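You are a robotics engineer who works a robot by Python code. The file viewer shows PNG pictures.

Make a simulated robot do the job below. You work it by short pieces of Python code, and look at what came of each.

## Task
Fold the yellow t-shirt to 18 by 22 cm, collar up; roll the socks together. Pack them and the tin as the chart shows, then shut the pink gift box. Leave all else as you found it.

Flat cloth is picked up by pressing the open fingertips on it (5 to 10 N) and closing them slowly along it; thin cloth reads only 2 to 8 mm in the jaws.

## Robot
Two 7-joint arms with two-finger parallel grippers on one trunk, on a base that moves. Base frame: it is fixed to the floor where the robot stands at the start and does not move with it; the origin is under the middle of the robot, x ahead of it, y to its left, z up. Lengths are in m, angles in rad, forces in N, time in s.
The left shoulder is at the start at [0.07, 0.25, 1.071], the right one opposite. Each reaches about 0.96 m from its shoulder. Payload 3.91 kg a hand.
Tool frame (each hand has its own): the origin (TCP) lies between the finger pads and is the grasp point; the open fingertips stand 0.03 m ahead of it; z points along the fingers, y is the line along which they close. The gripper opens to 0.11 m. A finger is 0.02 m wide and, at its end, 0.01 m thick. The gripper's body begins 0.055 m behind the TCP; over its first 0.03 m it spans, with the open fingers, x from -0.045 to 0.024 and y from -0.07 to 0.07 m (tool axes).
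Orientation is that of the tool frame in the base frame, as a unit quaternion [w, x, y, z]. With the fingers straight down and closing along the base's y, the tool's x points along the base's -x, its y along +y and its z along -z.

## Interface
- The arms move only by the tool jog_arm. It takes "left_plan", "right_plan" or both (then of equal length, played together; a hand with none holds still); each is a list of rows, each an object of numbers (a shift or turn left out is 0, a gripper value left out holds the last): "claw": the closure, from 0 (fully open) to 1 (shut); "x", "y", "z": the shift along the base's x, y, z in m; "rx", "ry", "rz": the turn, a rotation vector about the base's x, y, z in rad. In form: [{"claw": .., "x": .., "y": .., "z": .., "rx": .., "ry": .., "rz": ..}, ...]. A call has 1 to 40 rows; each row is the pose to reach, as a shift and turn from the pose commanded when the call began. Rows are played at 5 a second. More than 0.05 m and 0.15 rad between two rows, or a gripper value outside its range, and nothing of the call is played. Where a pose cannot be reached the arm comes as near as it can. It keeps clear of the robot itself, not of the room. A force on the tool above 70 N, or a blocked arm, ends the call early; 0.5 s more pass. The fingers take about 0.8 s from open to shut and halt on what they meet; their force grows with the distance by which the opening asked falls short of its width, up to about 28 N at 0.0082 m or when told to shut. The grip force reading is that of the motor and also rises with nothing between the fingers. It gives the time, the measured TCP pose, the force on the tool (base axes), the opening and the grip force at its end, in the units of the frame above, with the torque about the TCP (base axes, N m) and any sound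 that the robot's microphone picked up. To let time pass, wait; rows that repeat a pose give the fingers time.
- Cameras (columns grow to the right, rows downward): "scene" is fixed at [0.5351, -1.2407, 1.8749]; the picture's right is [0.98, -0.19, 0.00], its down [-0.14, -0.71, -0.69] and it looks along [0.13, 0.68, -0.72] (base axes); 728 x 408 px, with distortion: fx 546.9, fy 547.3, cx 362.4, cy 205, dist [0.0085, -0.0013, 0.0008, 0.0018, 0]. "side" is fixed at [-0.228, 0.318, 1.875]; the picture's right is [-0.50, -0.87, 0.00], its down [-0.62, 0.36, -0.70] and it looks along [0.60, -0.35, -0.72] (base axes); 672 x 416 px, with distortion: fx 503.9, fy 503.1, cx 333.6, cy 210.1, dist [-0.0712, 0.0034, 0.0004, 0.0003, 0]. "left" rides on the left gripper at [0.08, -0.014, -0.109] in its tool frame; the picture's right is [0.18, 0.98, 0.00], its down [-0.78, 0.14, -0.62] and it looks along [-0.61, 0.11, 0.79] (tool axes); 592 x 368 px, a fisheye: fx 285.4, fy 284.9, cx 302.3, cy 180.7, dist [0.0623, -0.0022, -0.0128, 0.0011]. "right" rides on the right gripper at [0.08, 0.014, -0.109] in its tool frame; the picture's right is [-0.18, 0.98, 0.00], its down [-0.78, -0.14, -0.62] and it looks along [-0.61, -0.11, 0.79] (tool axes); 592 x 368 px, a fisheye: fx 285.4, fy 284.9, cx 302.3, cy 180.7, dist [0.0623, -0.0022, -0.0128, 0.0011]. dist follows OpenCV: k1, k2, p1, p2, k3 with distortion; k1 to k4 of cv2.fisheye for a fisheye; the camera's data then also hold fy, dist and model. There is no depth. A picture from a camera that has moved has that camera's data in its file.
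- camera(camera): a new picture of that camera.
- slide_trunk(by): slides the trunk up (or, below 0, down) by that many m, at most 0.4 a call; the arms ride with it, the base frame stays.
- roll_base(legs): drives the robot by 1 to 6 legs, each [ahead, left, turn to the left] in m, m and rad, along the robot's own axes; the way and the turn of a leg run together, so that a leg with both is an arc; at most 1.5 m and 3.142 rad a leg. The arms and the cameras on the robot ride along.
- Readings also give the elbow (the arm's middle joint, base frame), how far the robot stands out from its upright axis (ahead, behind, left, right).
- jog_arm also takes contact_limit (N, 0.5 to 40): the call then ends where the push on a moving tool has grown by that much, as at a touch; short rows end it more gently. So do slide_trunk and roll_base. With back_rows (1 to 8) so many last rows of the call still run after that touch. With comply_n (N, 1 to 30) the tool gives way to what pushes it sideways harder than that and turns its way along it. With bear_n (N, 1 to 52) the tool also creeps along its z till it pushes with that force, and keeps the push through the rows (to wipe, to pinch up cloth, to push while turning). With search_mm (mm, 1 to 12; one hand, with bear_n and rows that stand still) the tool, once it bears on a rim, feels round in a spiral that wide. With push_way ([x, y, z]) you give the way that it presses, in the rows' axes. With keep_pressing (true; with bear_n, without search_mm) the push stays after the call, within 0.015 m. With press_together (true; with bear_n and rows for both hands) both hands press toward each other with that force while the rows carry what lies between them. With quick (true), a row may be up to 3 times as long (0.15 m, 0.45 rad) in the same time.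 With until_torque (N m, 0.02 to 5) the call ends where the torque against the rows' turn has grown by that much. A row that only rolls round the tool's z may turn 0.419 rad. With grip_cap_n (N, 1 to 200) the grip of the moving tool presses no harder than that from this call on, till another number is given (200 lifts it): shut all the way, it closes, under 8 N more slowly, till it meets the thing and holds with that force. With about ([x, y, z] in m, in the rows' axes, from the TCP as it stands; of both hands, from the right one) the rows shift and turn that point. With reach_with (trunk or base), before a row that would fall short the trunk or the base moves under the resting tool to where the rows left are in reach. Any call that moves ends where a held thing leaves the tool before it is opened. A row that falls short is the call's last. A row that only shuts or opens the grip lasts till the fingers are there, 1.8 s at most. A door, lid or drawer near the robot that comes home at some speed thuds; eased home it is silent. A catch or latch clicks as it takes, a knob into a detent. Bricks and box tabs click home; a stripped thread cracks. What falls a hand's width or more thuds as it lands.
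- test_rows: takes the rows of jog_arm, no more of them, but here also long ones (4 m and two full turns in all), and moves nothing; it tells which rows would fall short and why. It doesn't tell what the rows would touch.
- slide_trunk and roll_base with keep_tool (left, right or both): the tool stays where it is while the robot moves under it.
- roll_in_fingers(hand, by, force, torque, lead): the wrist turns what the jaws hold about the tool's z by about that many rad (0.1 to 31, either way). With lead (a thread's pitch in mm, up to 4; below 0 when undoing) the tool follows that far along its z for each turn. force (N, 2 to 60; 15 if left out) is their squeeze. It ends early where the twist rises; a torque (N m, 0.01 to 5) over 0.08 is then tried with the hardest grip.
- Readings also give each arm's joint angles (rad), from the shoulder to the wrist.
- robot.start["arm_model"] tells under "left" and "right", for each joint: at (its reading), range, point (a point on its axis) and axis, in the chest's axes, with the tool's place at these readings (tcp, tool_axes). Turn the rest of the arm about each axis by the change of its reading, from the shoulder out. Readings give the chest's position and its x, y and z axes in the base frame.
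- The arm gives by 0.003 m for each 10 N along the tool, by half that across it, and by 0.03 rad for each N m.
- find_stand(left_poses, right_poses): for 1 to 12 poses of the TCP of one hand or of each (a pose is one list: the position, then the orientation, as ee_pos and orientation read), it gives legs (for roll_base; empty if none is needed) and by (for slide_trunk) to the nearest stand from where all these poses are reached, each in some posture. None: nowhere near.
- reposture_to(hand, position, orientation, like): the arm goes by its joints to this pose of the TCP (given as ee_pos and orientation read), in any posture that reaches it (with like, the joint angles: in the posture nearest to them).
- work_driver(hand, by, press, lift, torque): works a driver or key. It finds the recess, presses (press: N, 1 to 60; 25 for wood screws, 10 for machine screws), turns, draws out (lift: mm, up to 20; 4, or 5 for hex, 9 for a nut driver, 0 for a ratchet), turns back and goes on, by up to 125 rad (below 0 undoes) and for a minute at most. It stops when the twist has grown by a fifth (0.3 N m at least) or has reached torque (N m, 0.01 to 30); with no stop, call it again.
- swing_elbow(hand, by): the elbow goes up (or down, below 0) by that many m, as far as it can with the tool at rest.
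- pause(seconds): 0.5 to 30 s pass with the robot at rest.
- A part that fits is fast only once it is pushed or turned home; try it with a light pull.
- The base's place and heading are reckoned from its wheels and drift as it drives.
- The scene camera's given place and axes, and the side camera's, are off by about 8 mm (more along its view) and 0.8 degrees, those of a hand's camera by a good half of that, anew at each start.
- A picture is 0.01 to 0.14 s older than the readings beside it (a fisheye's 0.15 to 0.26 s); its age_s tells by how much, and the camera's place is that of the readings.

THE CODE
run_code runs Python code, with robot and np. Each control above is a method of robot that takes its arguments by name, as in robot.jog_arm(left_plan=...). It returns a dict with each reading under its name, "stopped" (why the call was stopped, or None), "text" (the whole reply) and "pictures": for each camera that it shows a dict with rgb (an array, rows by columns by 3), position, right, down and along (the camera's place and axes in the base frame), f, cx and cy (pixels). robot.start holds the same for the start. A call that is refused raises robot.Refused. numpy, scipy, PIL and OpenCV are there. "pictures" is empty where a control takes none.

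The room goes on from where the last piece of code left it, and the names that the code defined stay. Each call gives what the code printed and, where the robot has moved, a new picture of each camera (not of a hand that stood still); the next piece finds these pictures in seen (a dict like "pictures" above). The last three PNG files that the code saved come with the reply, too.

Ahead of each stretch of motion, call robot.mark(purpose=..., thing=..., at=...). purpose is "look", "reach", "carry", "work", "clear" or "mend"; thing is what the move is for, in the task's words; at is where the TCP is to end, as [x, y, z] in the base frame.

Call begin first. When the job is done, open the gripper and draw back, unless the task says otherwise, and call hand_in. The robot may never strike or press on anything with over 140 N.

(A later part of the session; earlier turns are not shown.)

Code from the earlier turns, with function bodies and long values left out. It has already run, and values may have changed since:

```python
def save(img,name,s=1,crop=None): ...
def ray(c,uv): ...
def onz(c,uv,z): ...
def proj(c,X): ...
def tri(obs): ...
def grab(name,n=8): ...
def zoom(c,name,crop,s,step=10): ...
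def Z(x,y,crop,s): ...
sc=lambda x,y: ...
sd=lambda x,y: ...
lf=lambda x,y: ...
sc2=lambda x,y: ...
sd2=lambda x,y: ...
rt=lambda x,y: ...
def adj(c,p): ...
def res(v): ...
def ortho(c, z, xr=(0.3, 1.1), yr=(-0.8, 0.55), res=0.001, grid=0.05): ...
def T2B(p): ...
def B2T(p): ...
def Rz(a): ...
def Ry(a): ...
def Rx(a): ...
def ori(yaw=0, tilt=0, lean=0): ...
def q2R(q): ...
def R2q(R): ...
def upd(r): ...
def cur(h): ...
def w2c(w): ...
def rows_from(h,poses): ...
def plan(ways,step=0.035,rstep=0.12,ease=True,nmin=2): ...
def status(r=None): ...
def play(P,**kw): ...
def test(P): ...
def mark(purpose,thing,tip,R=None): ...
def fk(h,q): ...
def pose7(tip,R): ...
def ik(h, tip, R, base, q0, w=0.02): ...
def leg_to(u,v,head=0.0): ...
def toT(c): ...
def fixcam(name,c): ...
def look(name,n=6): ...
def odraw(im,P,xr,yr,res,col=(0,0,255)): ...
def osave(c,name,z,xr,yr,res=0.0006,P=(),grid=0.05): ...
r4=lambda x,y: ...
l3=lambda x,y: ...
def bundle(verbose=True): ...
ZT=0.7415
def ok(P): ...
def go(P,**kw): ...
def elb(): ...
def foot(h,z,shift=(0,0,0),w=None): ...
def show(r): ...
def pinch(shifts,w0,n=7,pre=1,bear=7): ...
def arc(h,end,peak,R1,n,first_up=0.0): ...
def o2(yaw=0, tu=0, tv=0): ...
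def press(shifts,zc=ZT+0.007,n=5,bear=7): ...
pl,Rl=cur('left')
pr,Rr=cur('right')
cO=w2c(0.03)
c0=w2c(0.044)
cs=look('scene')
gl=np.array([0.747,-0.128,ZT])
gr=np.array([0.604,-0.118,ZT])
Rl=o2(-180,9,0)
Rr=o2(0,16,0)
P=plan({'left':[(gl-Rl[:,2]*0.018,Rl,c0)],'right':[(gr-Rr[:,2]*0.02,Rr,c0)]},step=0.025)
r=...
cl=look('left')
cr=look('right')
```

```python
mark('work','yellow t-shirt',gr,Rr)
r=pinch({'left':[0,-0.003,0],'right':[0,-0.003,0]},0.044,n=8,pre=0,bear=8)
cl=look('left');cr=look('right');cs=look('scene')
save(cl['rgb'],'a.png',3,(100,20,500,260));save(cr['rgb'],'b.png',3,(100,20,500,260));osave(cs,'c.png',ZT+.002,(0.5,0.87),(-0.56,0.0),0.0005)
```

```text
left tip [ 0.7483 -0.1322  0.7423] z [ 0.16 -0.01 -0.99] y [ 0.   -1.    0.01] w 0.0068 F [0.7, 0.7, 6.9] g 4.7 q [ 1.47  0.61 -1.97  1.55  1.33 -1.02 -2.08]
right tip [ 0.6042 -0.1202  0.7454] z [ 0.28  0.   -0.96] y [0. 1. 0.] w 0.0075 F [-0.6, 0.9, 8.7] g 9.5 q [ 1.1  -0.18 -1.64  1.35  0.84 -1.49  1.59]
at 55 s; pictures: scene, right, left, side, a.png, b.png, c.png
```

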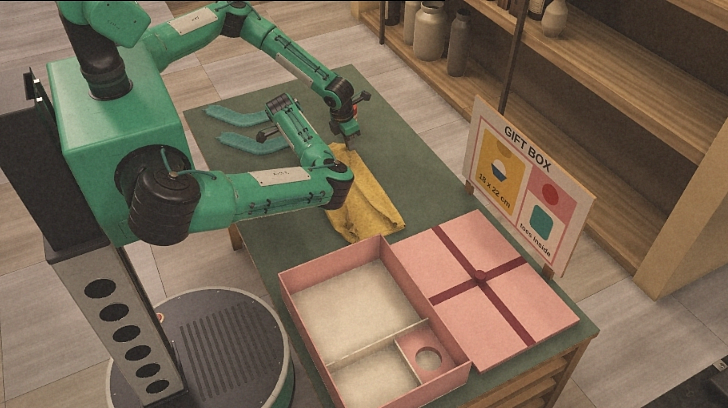

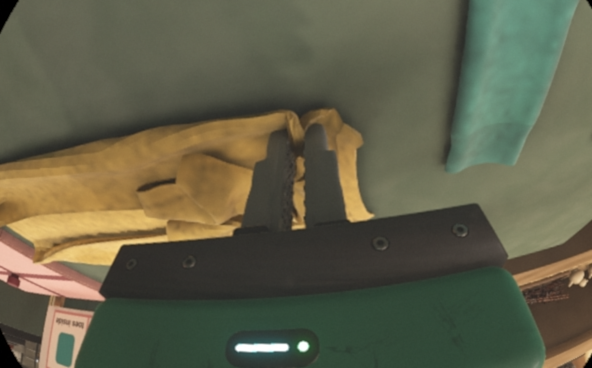

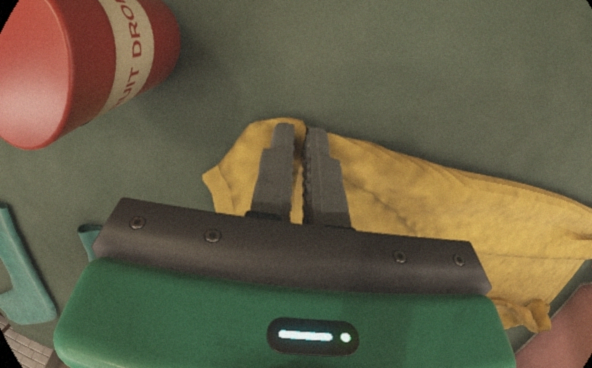

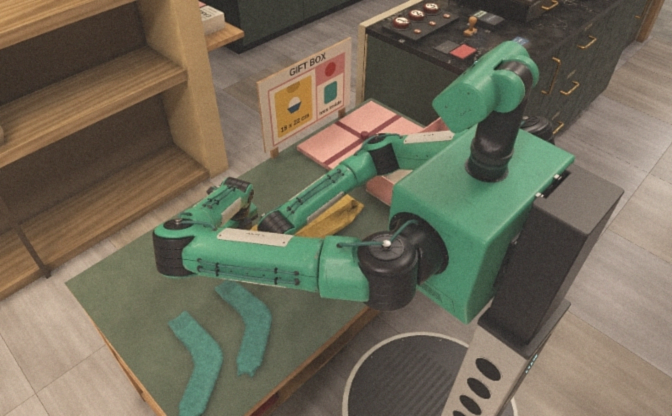

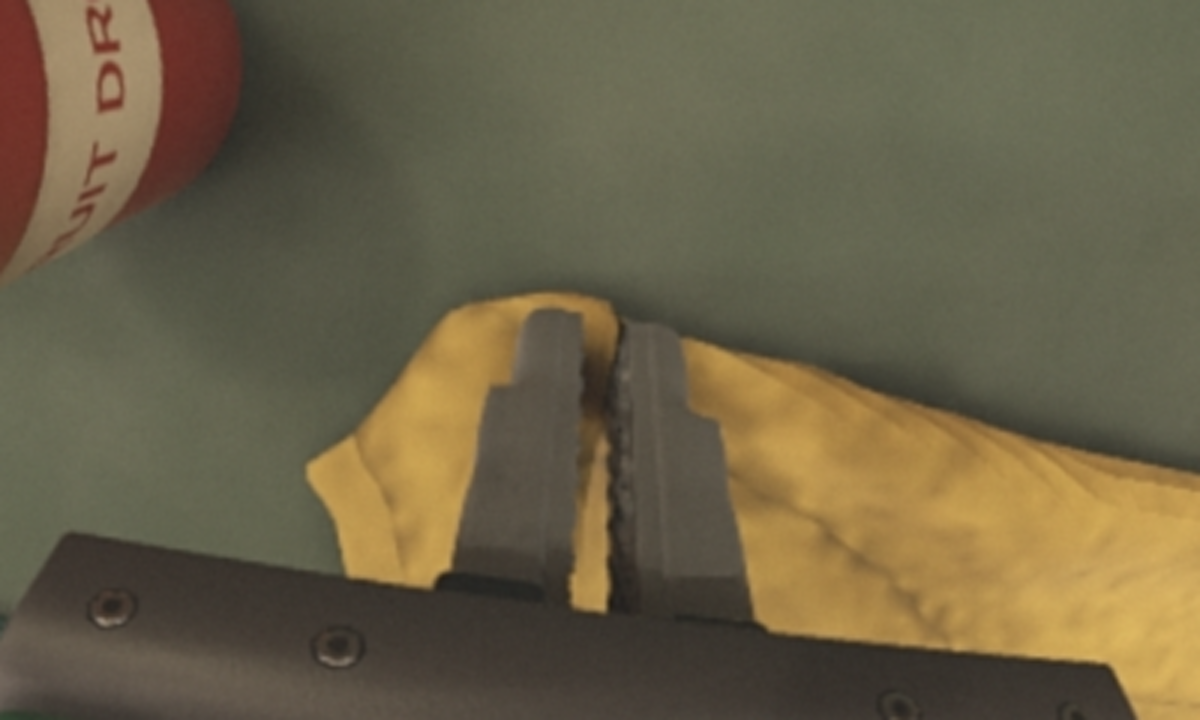

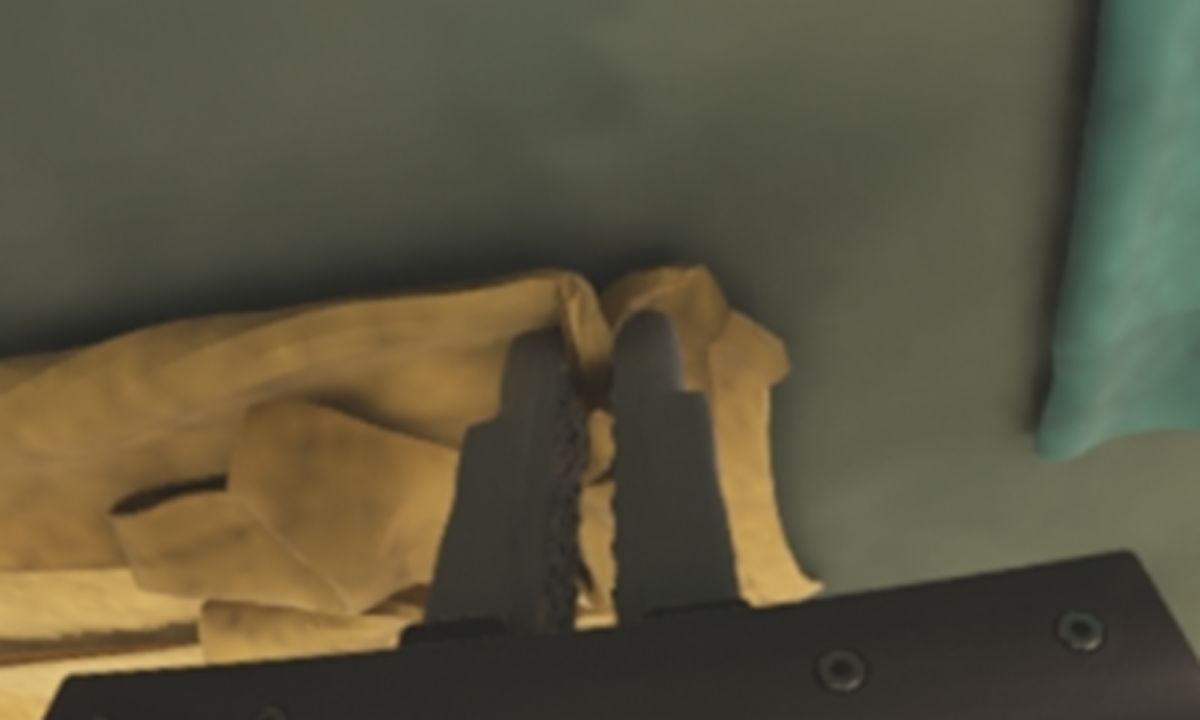

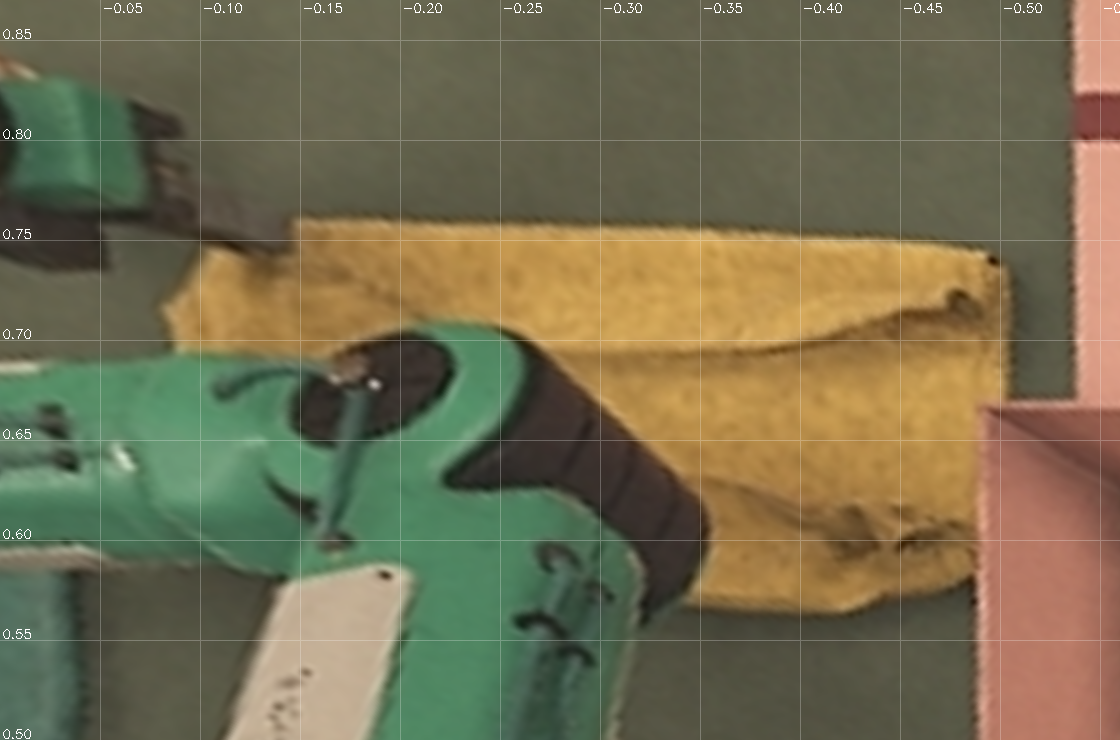

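```python
P={'left':arc('left',[0.736,-0.423,ZT+0.028],0.072,o2(-180,9,22),22),'right':arc('right',[0.591,-0.433,ZT+0.030],0.075,o2(0,16,22),22)}
mark('work','yellow t-shirt',[0.591,-0.433,ZT+0.03],o2(0,16,22))
r=go(P);status(r);elb()
if r:
    cl=look('left');cr=look('right');cs=look('scene');cd=look('side')
    osave(cl,'a.png',ZT+.008,(0.5,0.85),(-0.56,-0.2),0.0004,grid=.02);osave(cr,'b.png',ZT+.008,(0.5,0.85),(-0.56,-0.2),0.0004,grid=.02);zoom(cd,'c.png',(240,150,400,280),7)
```

```text
> left joints allow a turn about the tool's z of: [1.047, -4.887]
  > right joints allow a turn about the tool's z of: [2.793, -5.061]
left tip [ 0.7358 -0.4228  0.7653] z [ 0.14  0.37 -0.92] y [ 0.05 -0.93 -0.37] w 0.0034 F [-0.9, -0.2, 0.7] g 27.9 q [ 1.44 -0.24 -2.    0.94  1.42 -1.48 -1.87]
right tip [ 0.5911 -0.4348  0.7671] z [ 0.25  0.37 -0.89] y [-0.1   0.93  0.36] w 0.0065 F [1.0, 0.7, 0.7] g 7.0 q [ 0.98  0.82 -1.49  2.1   0.88 -1.03  1.29]
elbows [ 0.5549 -0.1923  1.1109] [ 0.4142 -0.8601  1.013 ] chest z 1.1698
at 61 s; pictures: scene, right, left, side, a.png, b.png, c.png
```

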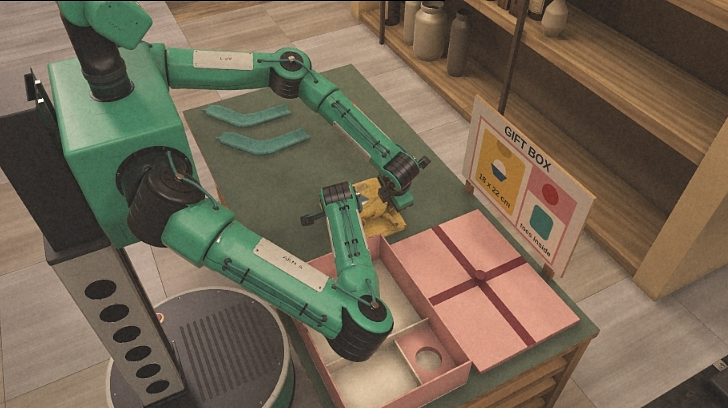

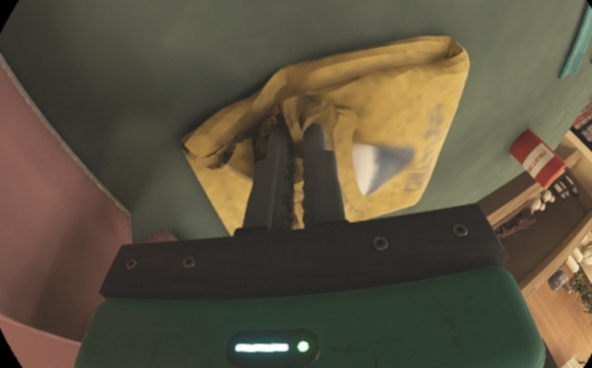

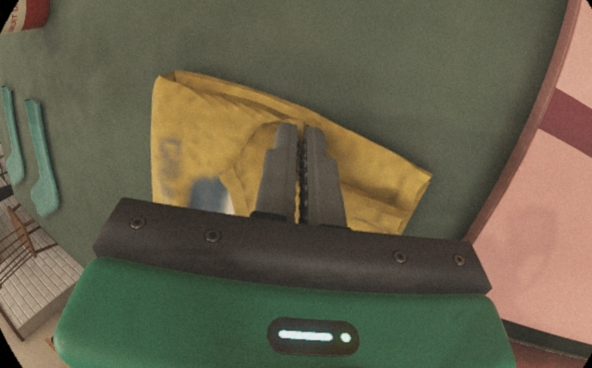

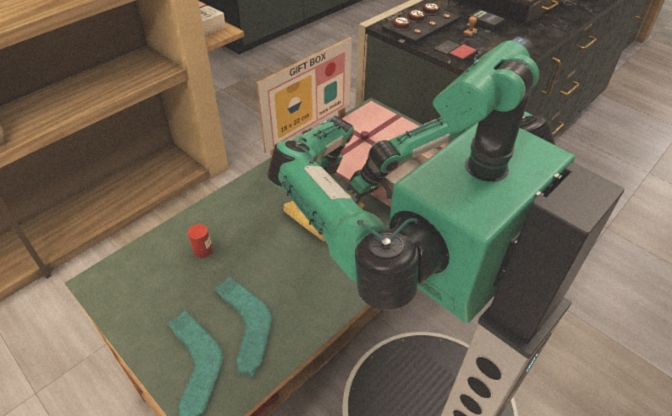

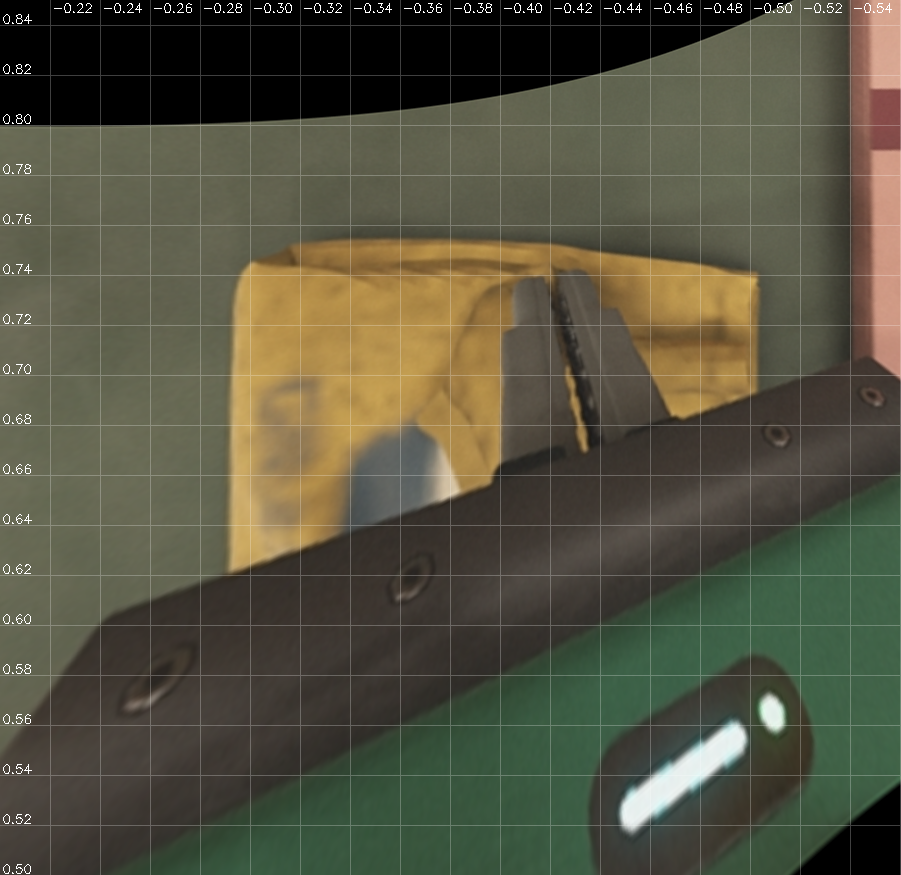

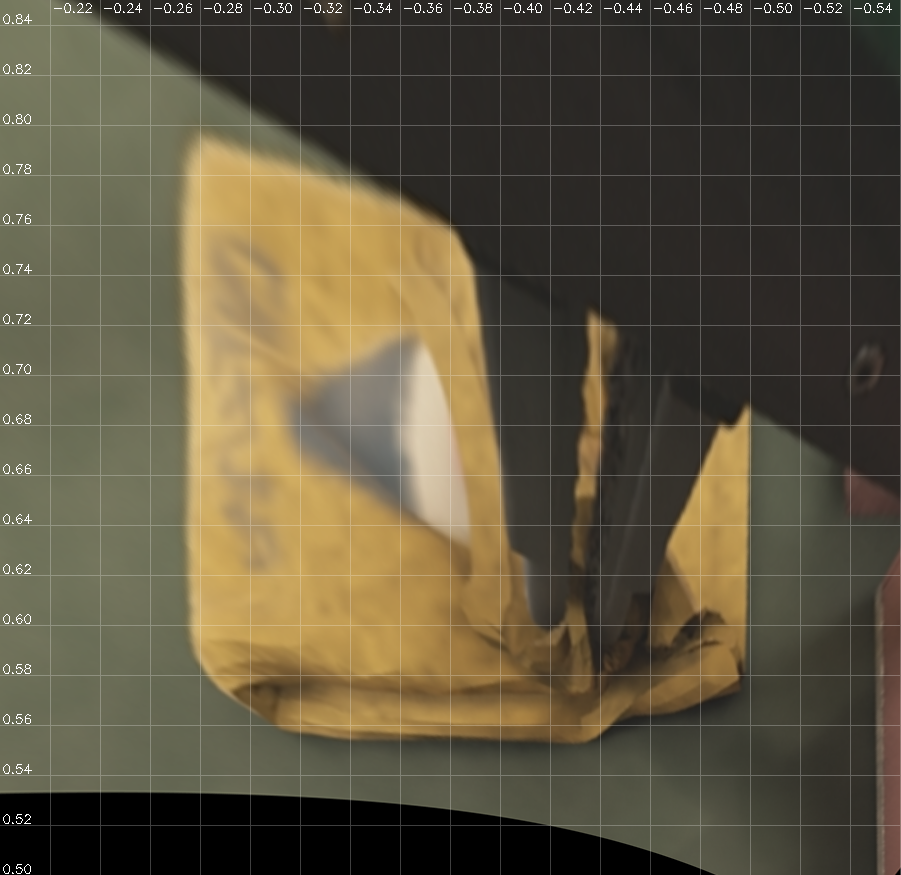

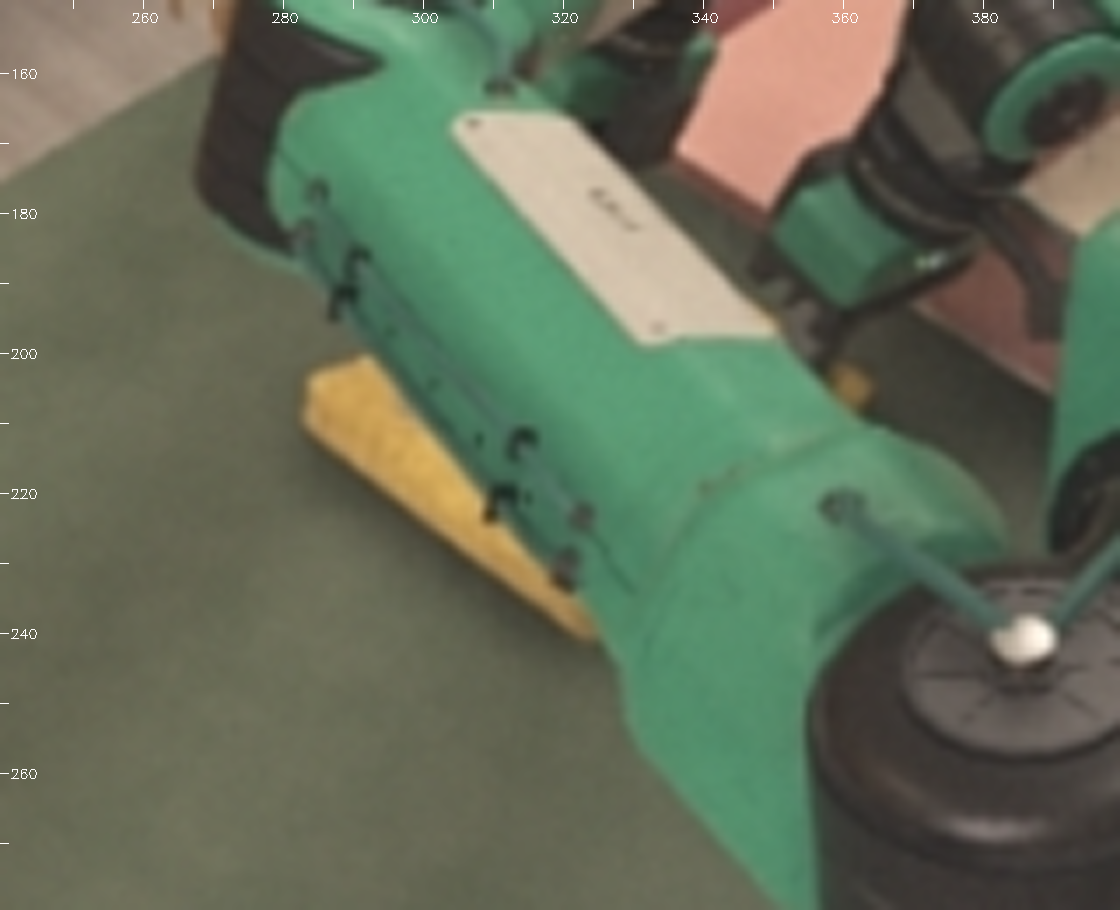

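```python
pl,Rl=cur('left');pr,Rr=cur('right');cO=w2c(0.036)
P={'left':[(pl+[-0.002,-0.002,-0.002],Rl,cO),(pl+[-0.002,-0.004,0.0],Rl,cO),(pl+[-0.002,-0.008,0.004],Rl,cO),(pl+[-0.002,-0.012,0.012],Rl,cO)],
   'right':[(pr+[-0.003,0.0,-0.002],Rr,cO),(pr+[-0.003,0.0,0.0],Rr,cO),(pr+[-0.003,-0.002,0.005],Rr,cO),(pr+[-0.003,-0.004,0.014],Rr,cO)]}
mark('clear','yellow t-shirt',pr+[0,0,0.014],Rr)
r=play(P);show(r);status(r)
Rs=o2(-90,0,-25);cS=w2c(0.07)
P=plan({'left':[([0.73,-0.43,ZT+0.085],o2(-172,8,14),cO),([0.69,-0.36,ZT+0.10],o2(-130,4,-8),cS),([0.657,-0.315,ZT+0.075],Rs,cS)],
        'right':[([0.58,-0.44,ZT+0.09],o2(0,14,12),cO),([0.53,-0.48,ZT+0.14],o2(10,10,3),cO),([0.50,-0.52,ZT+0.17],o2(25,5,0),cO)]},step=0.035,rstep=0.135)
mark('reach','yellow t-shirt',[0.657,-0.315,ZT+0.075],Rs)
r=go(P);status(r);elb()
cl=look('left');cr=look('right');cs=look('scene');cd=look('side')
zoom(cl,'a.png',(60,0,540,260),3);zoom(cr,'b.png',(200,0,592,260),4);zoom(cs,'c.png',(310,150,430,260),9)
```

```text
left tip [ 0.7342 -0.4345  0.7779] z [ 0.14  0.38 -0.92] y [ 0.06 -0.93 -0.37] w 0.0364 F [0.3, 0.2, 0.2] g 0.0 q [ 1.45 -0.26 -1.99  0.92  1.43 -1.51 -1.87]
right tip [ 0.5878 -0.4381  0.7817] z [ 0.25  0.37 -0.89] y [-0.1   0.93  0.36] w 0.0356 F [0.1, 0.1, -0.3] g 0.1 q [ 1.01  0.84 -1.49  2.13  0.91 -1.04  1.3 ]
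  > left joints allow a turn about the tool's z of: [2.443, -3.491]
  > right joints allow a turn about the tool's z of: [1.92, -4.014]
left tip [ 0.6563 -0.3144  0.8168] z [-0.   -0.42 -0.91] y [ 1. -0.  0.] w 0.0692 F [0.2, 0.3, 0.3] g 0.0 q [ 1.34  0.56 -1.67  1.76  1.5  -0.99 -0.41]
right tip [ 0.5005 -0.5195  0.9119] z [ 0.09 -0.   -1.  ] y [-0.43  0.9  -0.04] w 0.0356 F [0.0, 0.2, -0.2] g 0.1 q [ 1.34  0.91 -1.45  2.41  1.33 -1.63  1.05]
elbows [0.5147 0.1157 1.0891] [ 0.4307 -0.883   1.113 ] chest z 1.1704
at 66 s; pictures: scene, right, left, side, a.png, b.png, c.png
```

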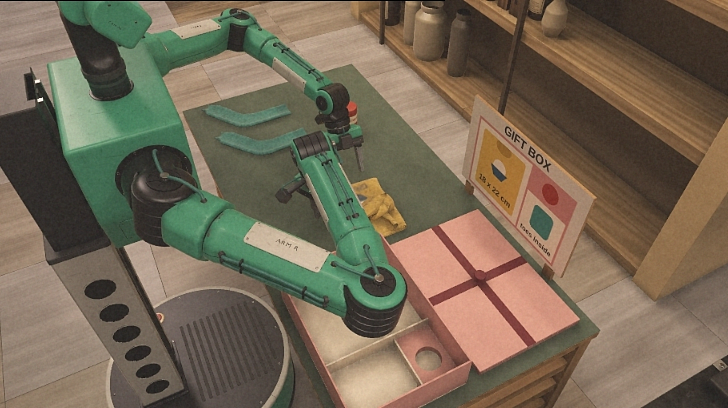

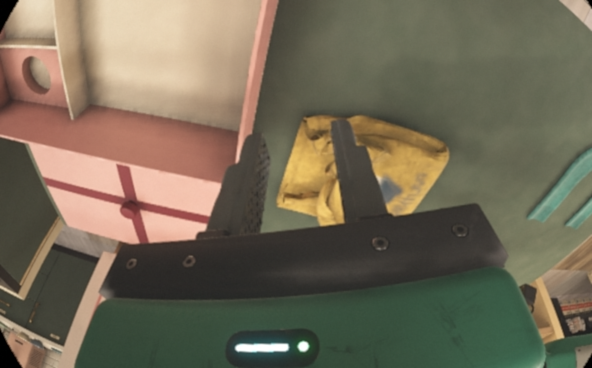

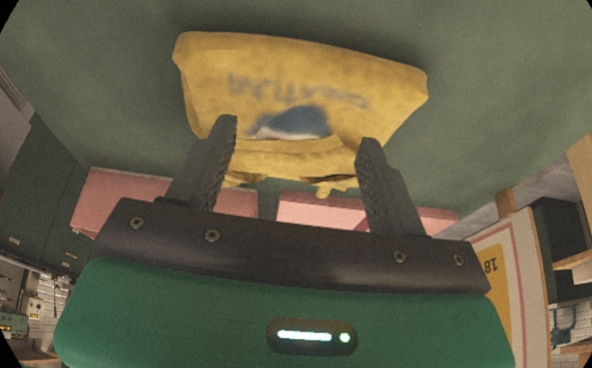

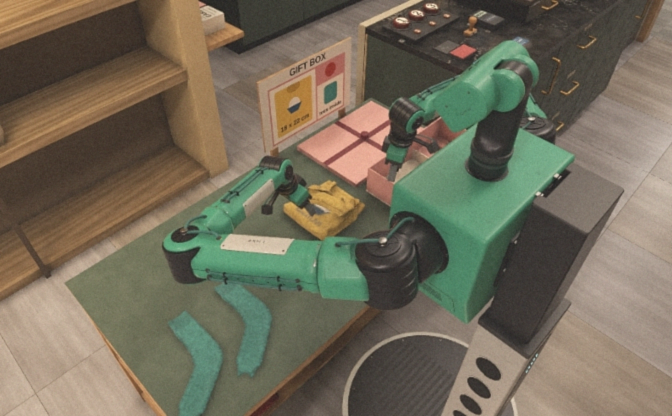

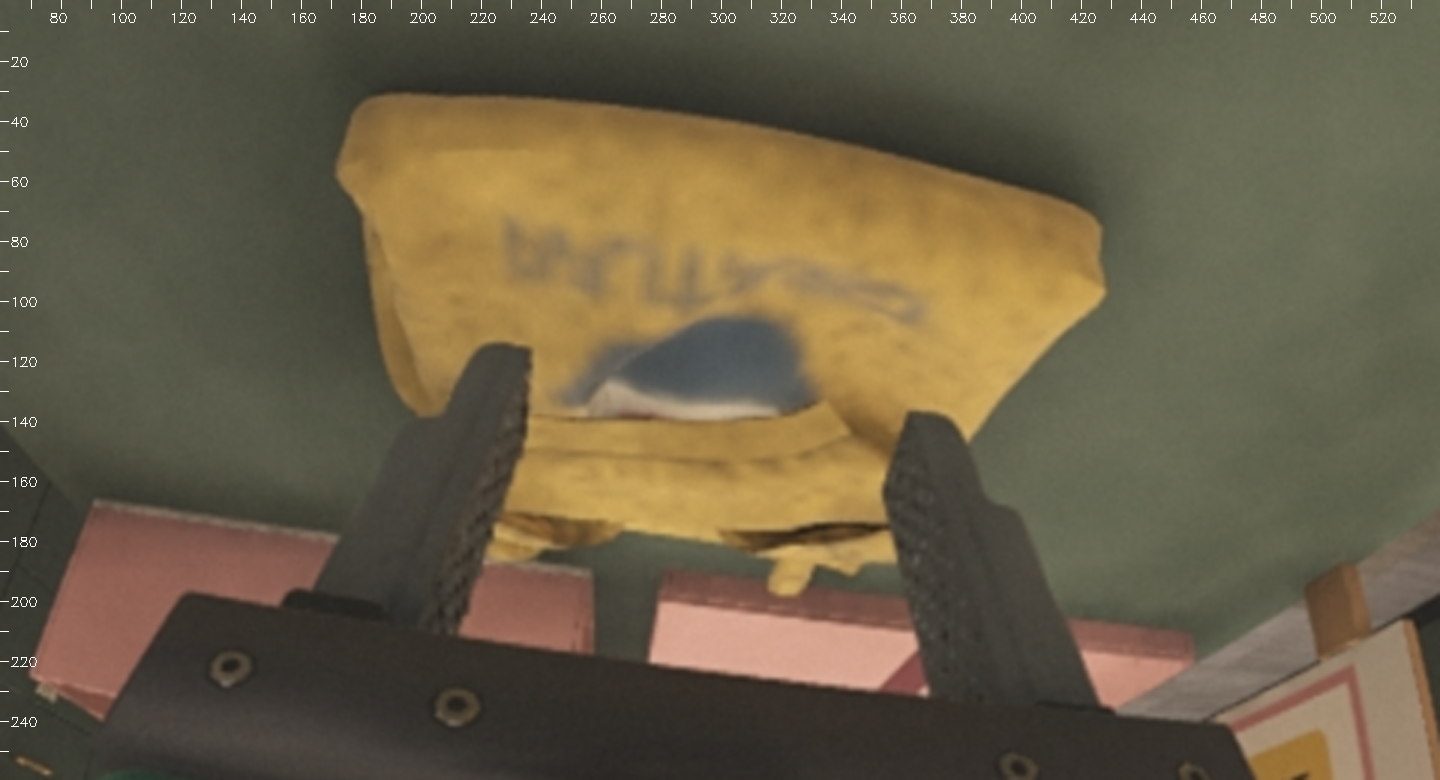

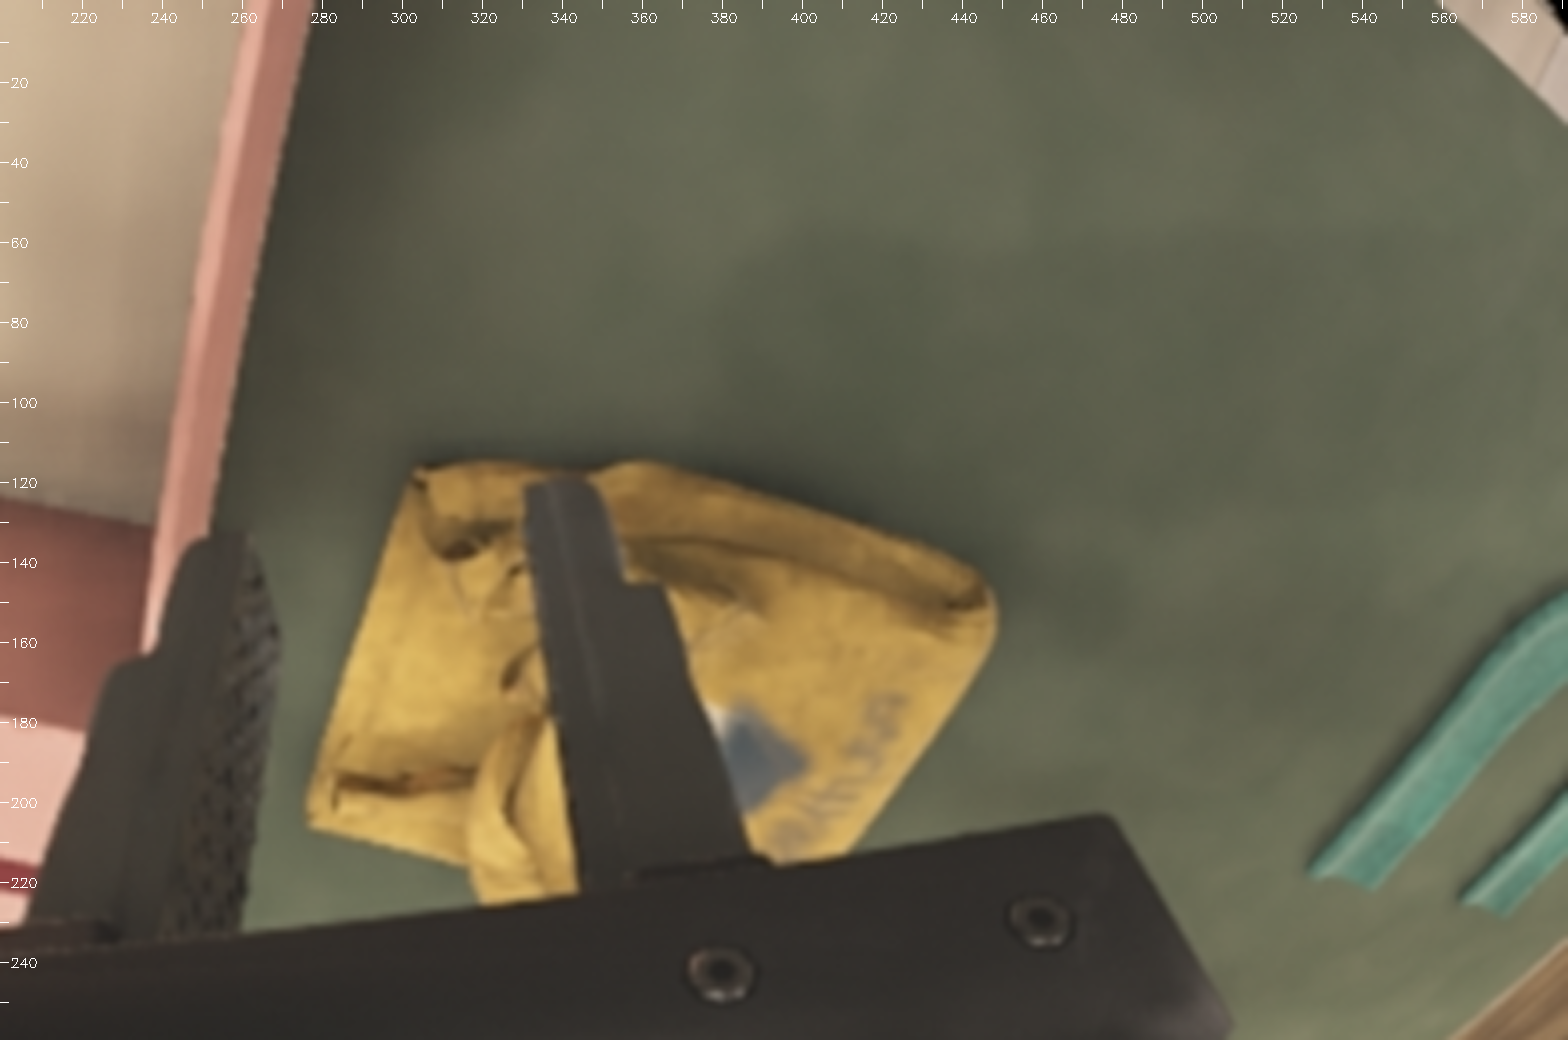

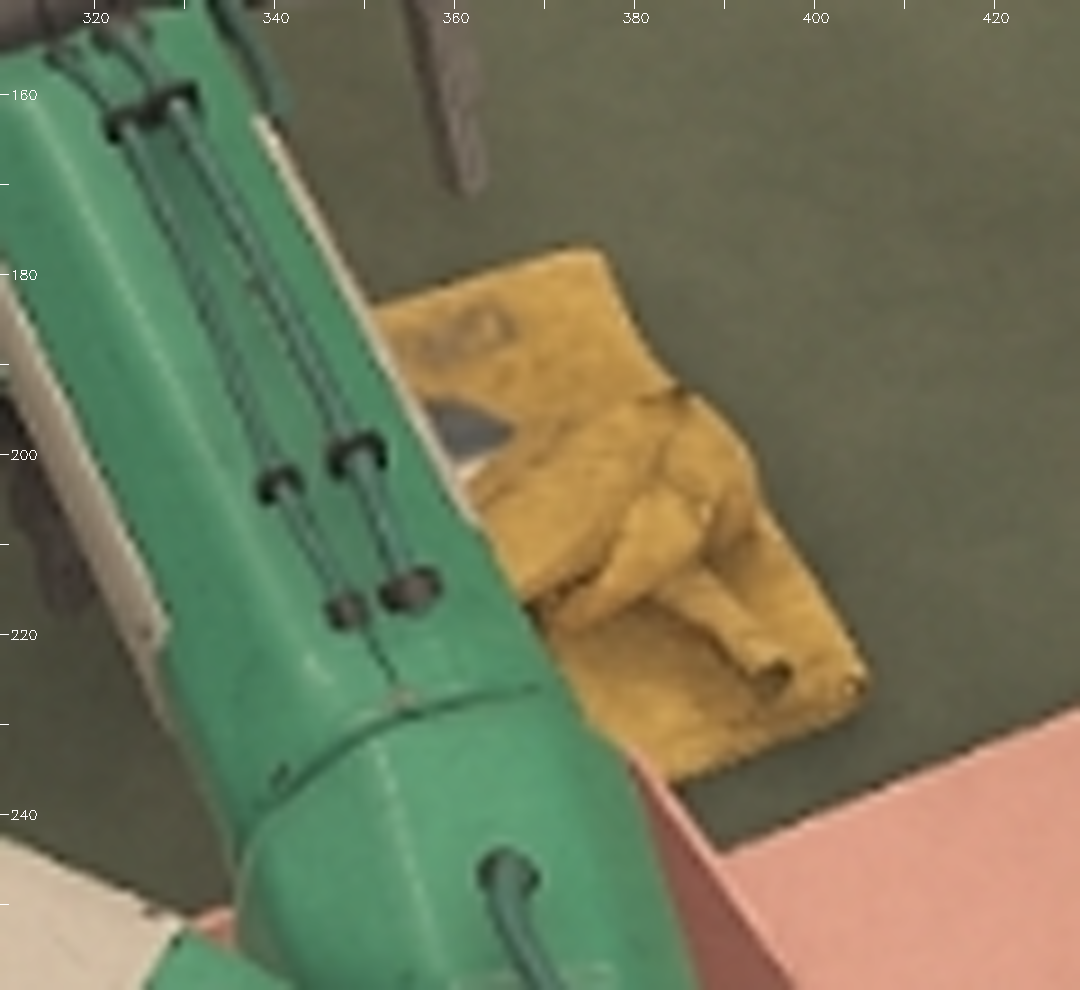

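```python
a=lambda x,y:Z(x,y,(60,0),3);b=lambda x,y:Z(x,y,(200,0),4);c_=lambda x,y:Z(x,y,(310,150),9)
print('print apex',tri([(cl,a(738,316)),(cr,b(806,763))]))
print('N',tri([(cl,a(520,250)),(cr,b(888,702))]))
print('S',tri([(cl,a(900,303)),(cs,c_(485,325))]))
print('blue far',tri([(cl,a(806,395)),(cs,c_(513,433))]))
print('blue near',tri([(cl,a(612,380)),(cr,b(720,708))]))
print('collar tip',tri([(cl,a(828,401)),(cs,c_(590,405))]))
print('near corner',tri([(cl,a(345,160)),(cr,b(990,620))]))
zoom(cd,'a.png',(270,165,385,255),10)
osave(cd,'b.png',ZT+.02,(0.5,0.85),(-0.56,-0.2),0.0004,grid=.02)
osave(cl,'c.png',ZT+.025,(0.5,0.85),(-0.56,-0.2),0.0004,grid=.02)
```

```text
print apex (array([ 0.656 , -0.3382,  0.7621]), array([0.0084, 0.0084]))
N (array([ 0.6086, -0.3277,  0.767 ]), array([0.001, 0.001]))
S (array([ 0.7005, -0.3265,  0.7657]), array([0.0007, 0.0007]))
blue far (array([ 0.6877, -0.3715,  0.7633]), array([0.0002, 0.0002]))
blue near (array([ 0.6321, -0.38  ,  0.7615]), array([0.0012, 0.0012]))
collar tip (array([ 0.7038, -0.3757,  0.7649]), array([0.0097, 0.0097]))
near corner (array([ 0.568 , -0.3091,  0.7635]), array([0.0004, 0.0004]))
at 66 s; pictures: a.png, b.png, c.png
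```

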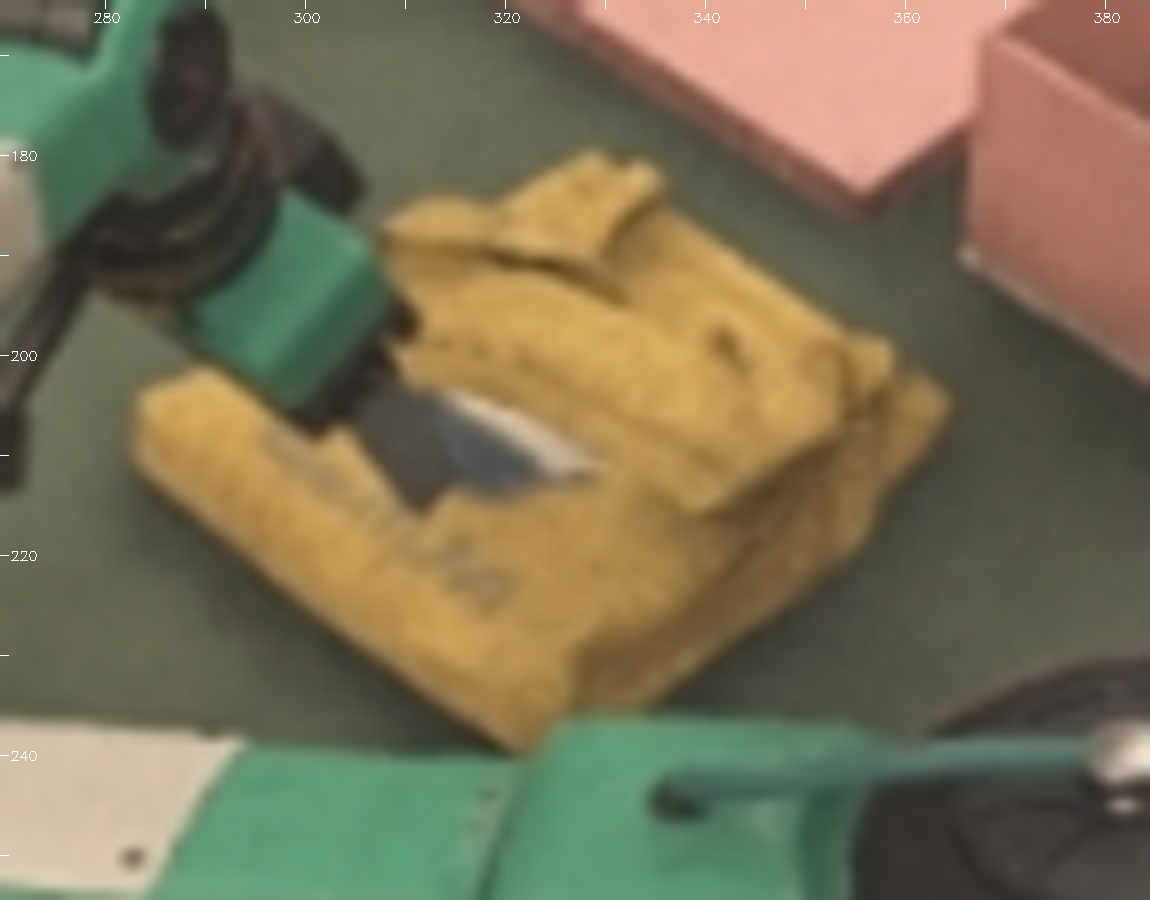

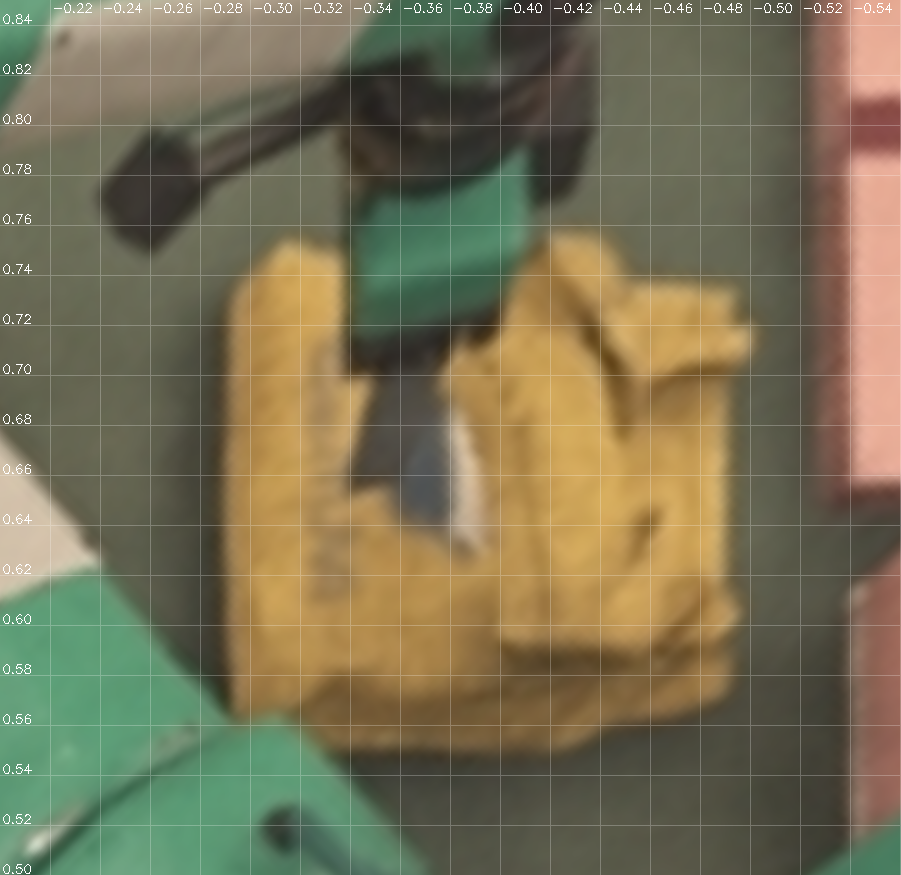

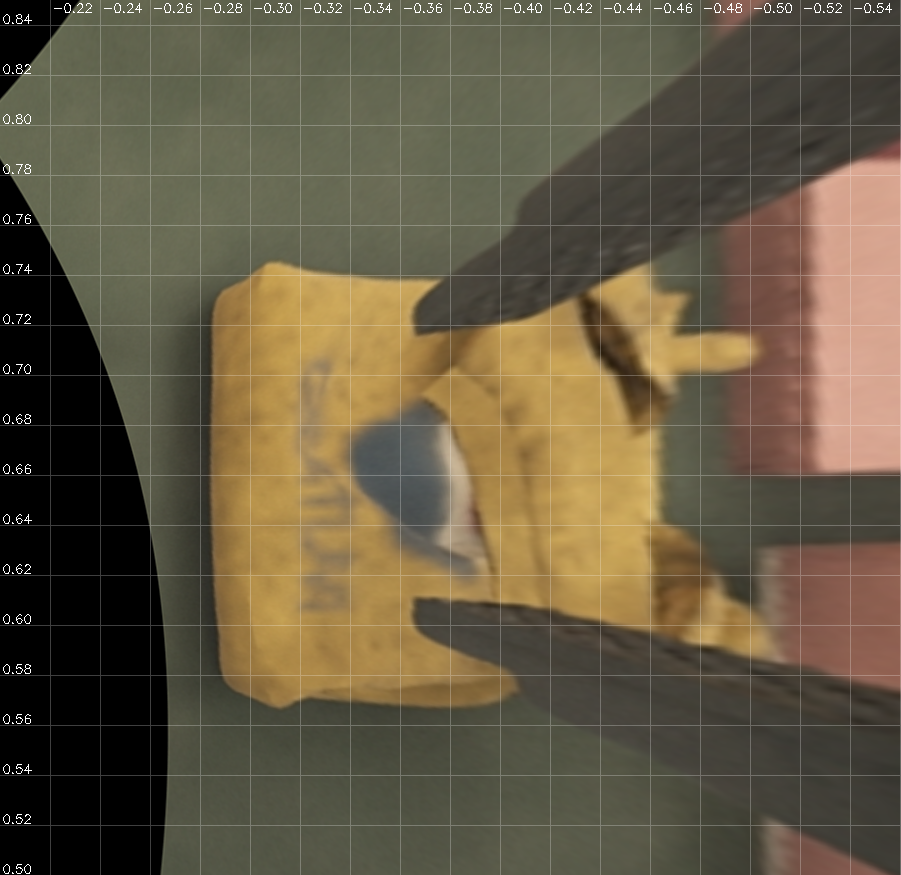

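```python
Rs=o2(-90,0,2);cS=w2c(0.066)
P=plan({'left':[([0.652,-0.335,0.775],Rs,cS),([0.652,-0.352,0.759],Rs,cS),([0.652,-0.385,0.755],Rs,cS),([0.652,-0.44,0.753],Rs,cS)]},step=0.016,rstep=0.1)
mark('work','yellow t-shirt',[0.652,-0.44,0.753],Rs)
r=go(P);status(r)
cl=look('left');cr=look('right');cs=look('scene');cd=look('side')
zoom(cl,'a.png',(60,0,540,260),3);zoom(cr,'b.png',(240,80,500,260),5);zoom(cs,'c.png',(310,150,430,260),9)
```

```text
> left joints allow a turn about the tool's z of: [2.793, -3.665]
left tip [ 0.6517 -0.4411  0.7529] z [-0.    0.04 -1.  ] y [ 1.   -0.   -0.01] w 0.066 F [0.1, 1.2, 0.8] g 0.1 q [ 1.37 -0.01 -1.83  1.33  1.42 -1.31 -0.19]
right tip [ 0.5006 -0.5199  0.9118] z [ 0.09 -0.   -1.  ] y [-0.43  0.9  -0.04] w 0.0356 F [0.1, 0.0, 0.0] g 0.0 q [ 1.34  0.91 -1.45  2.41  1.33 -1.63  1.05]
at 69 s; pictures: scene, left, side, a.png, b.png, c.png
```

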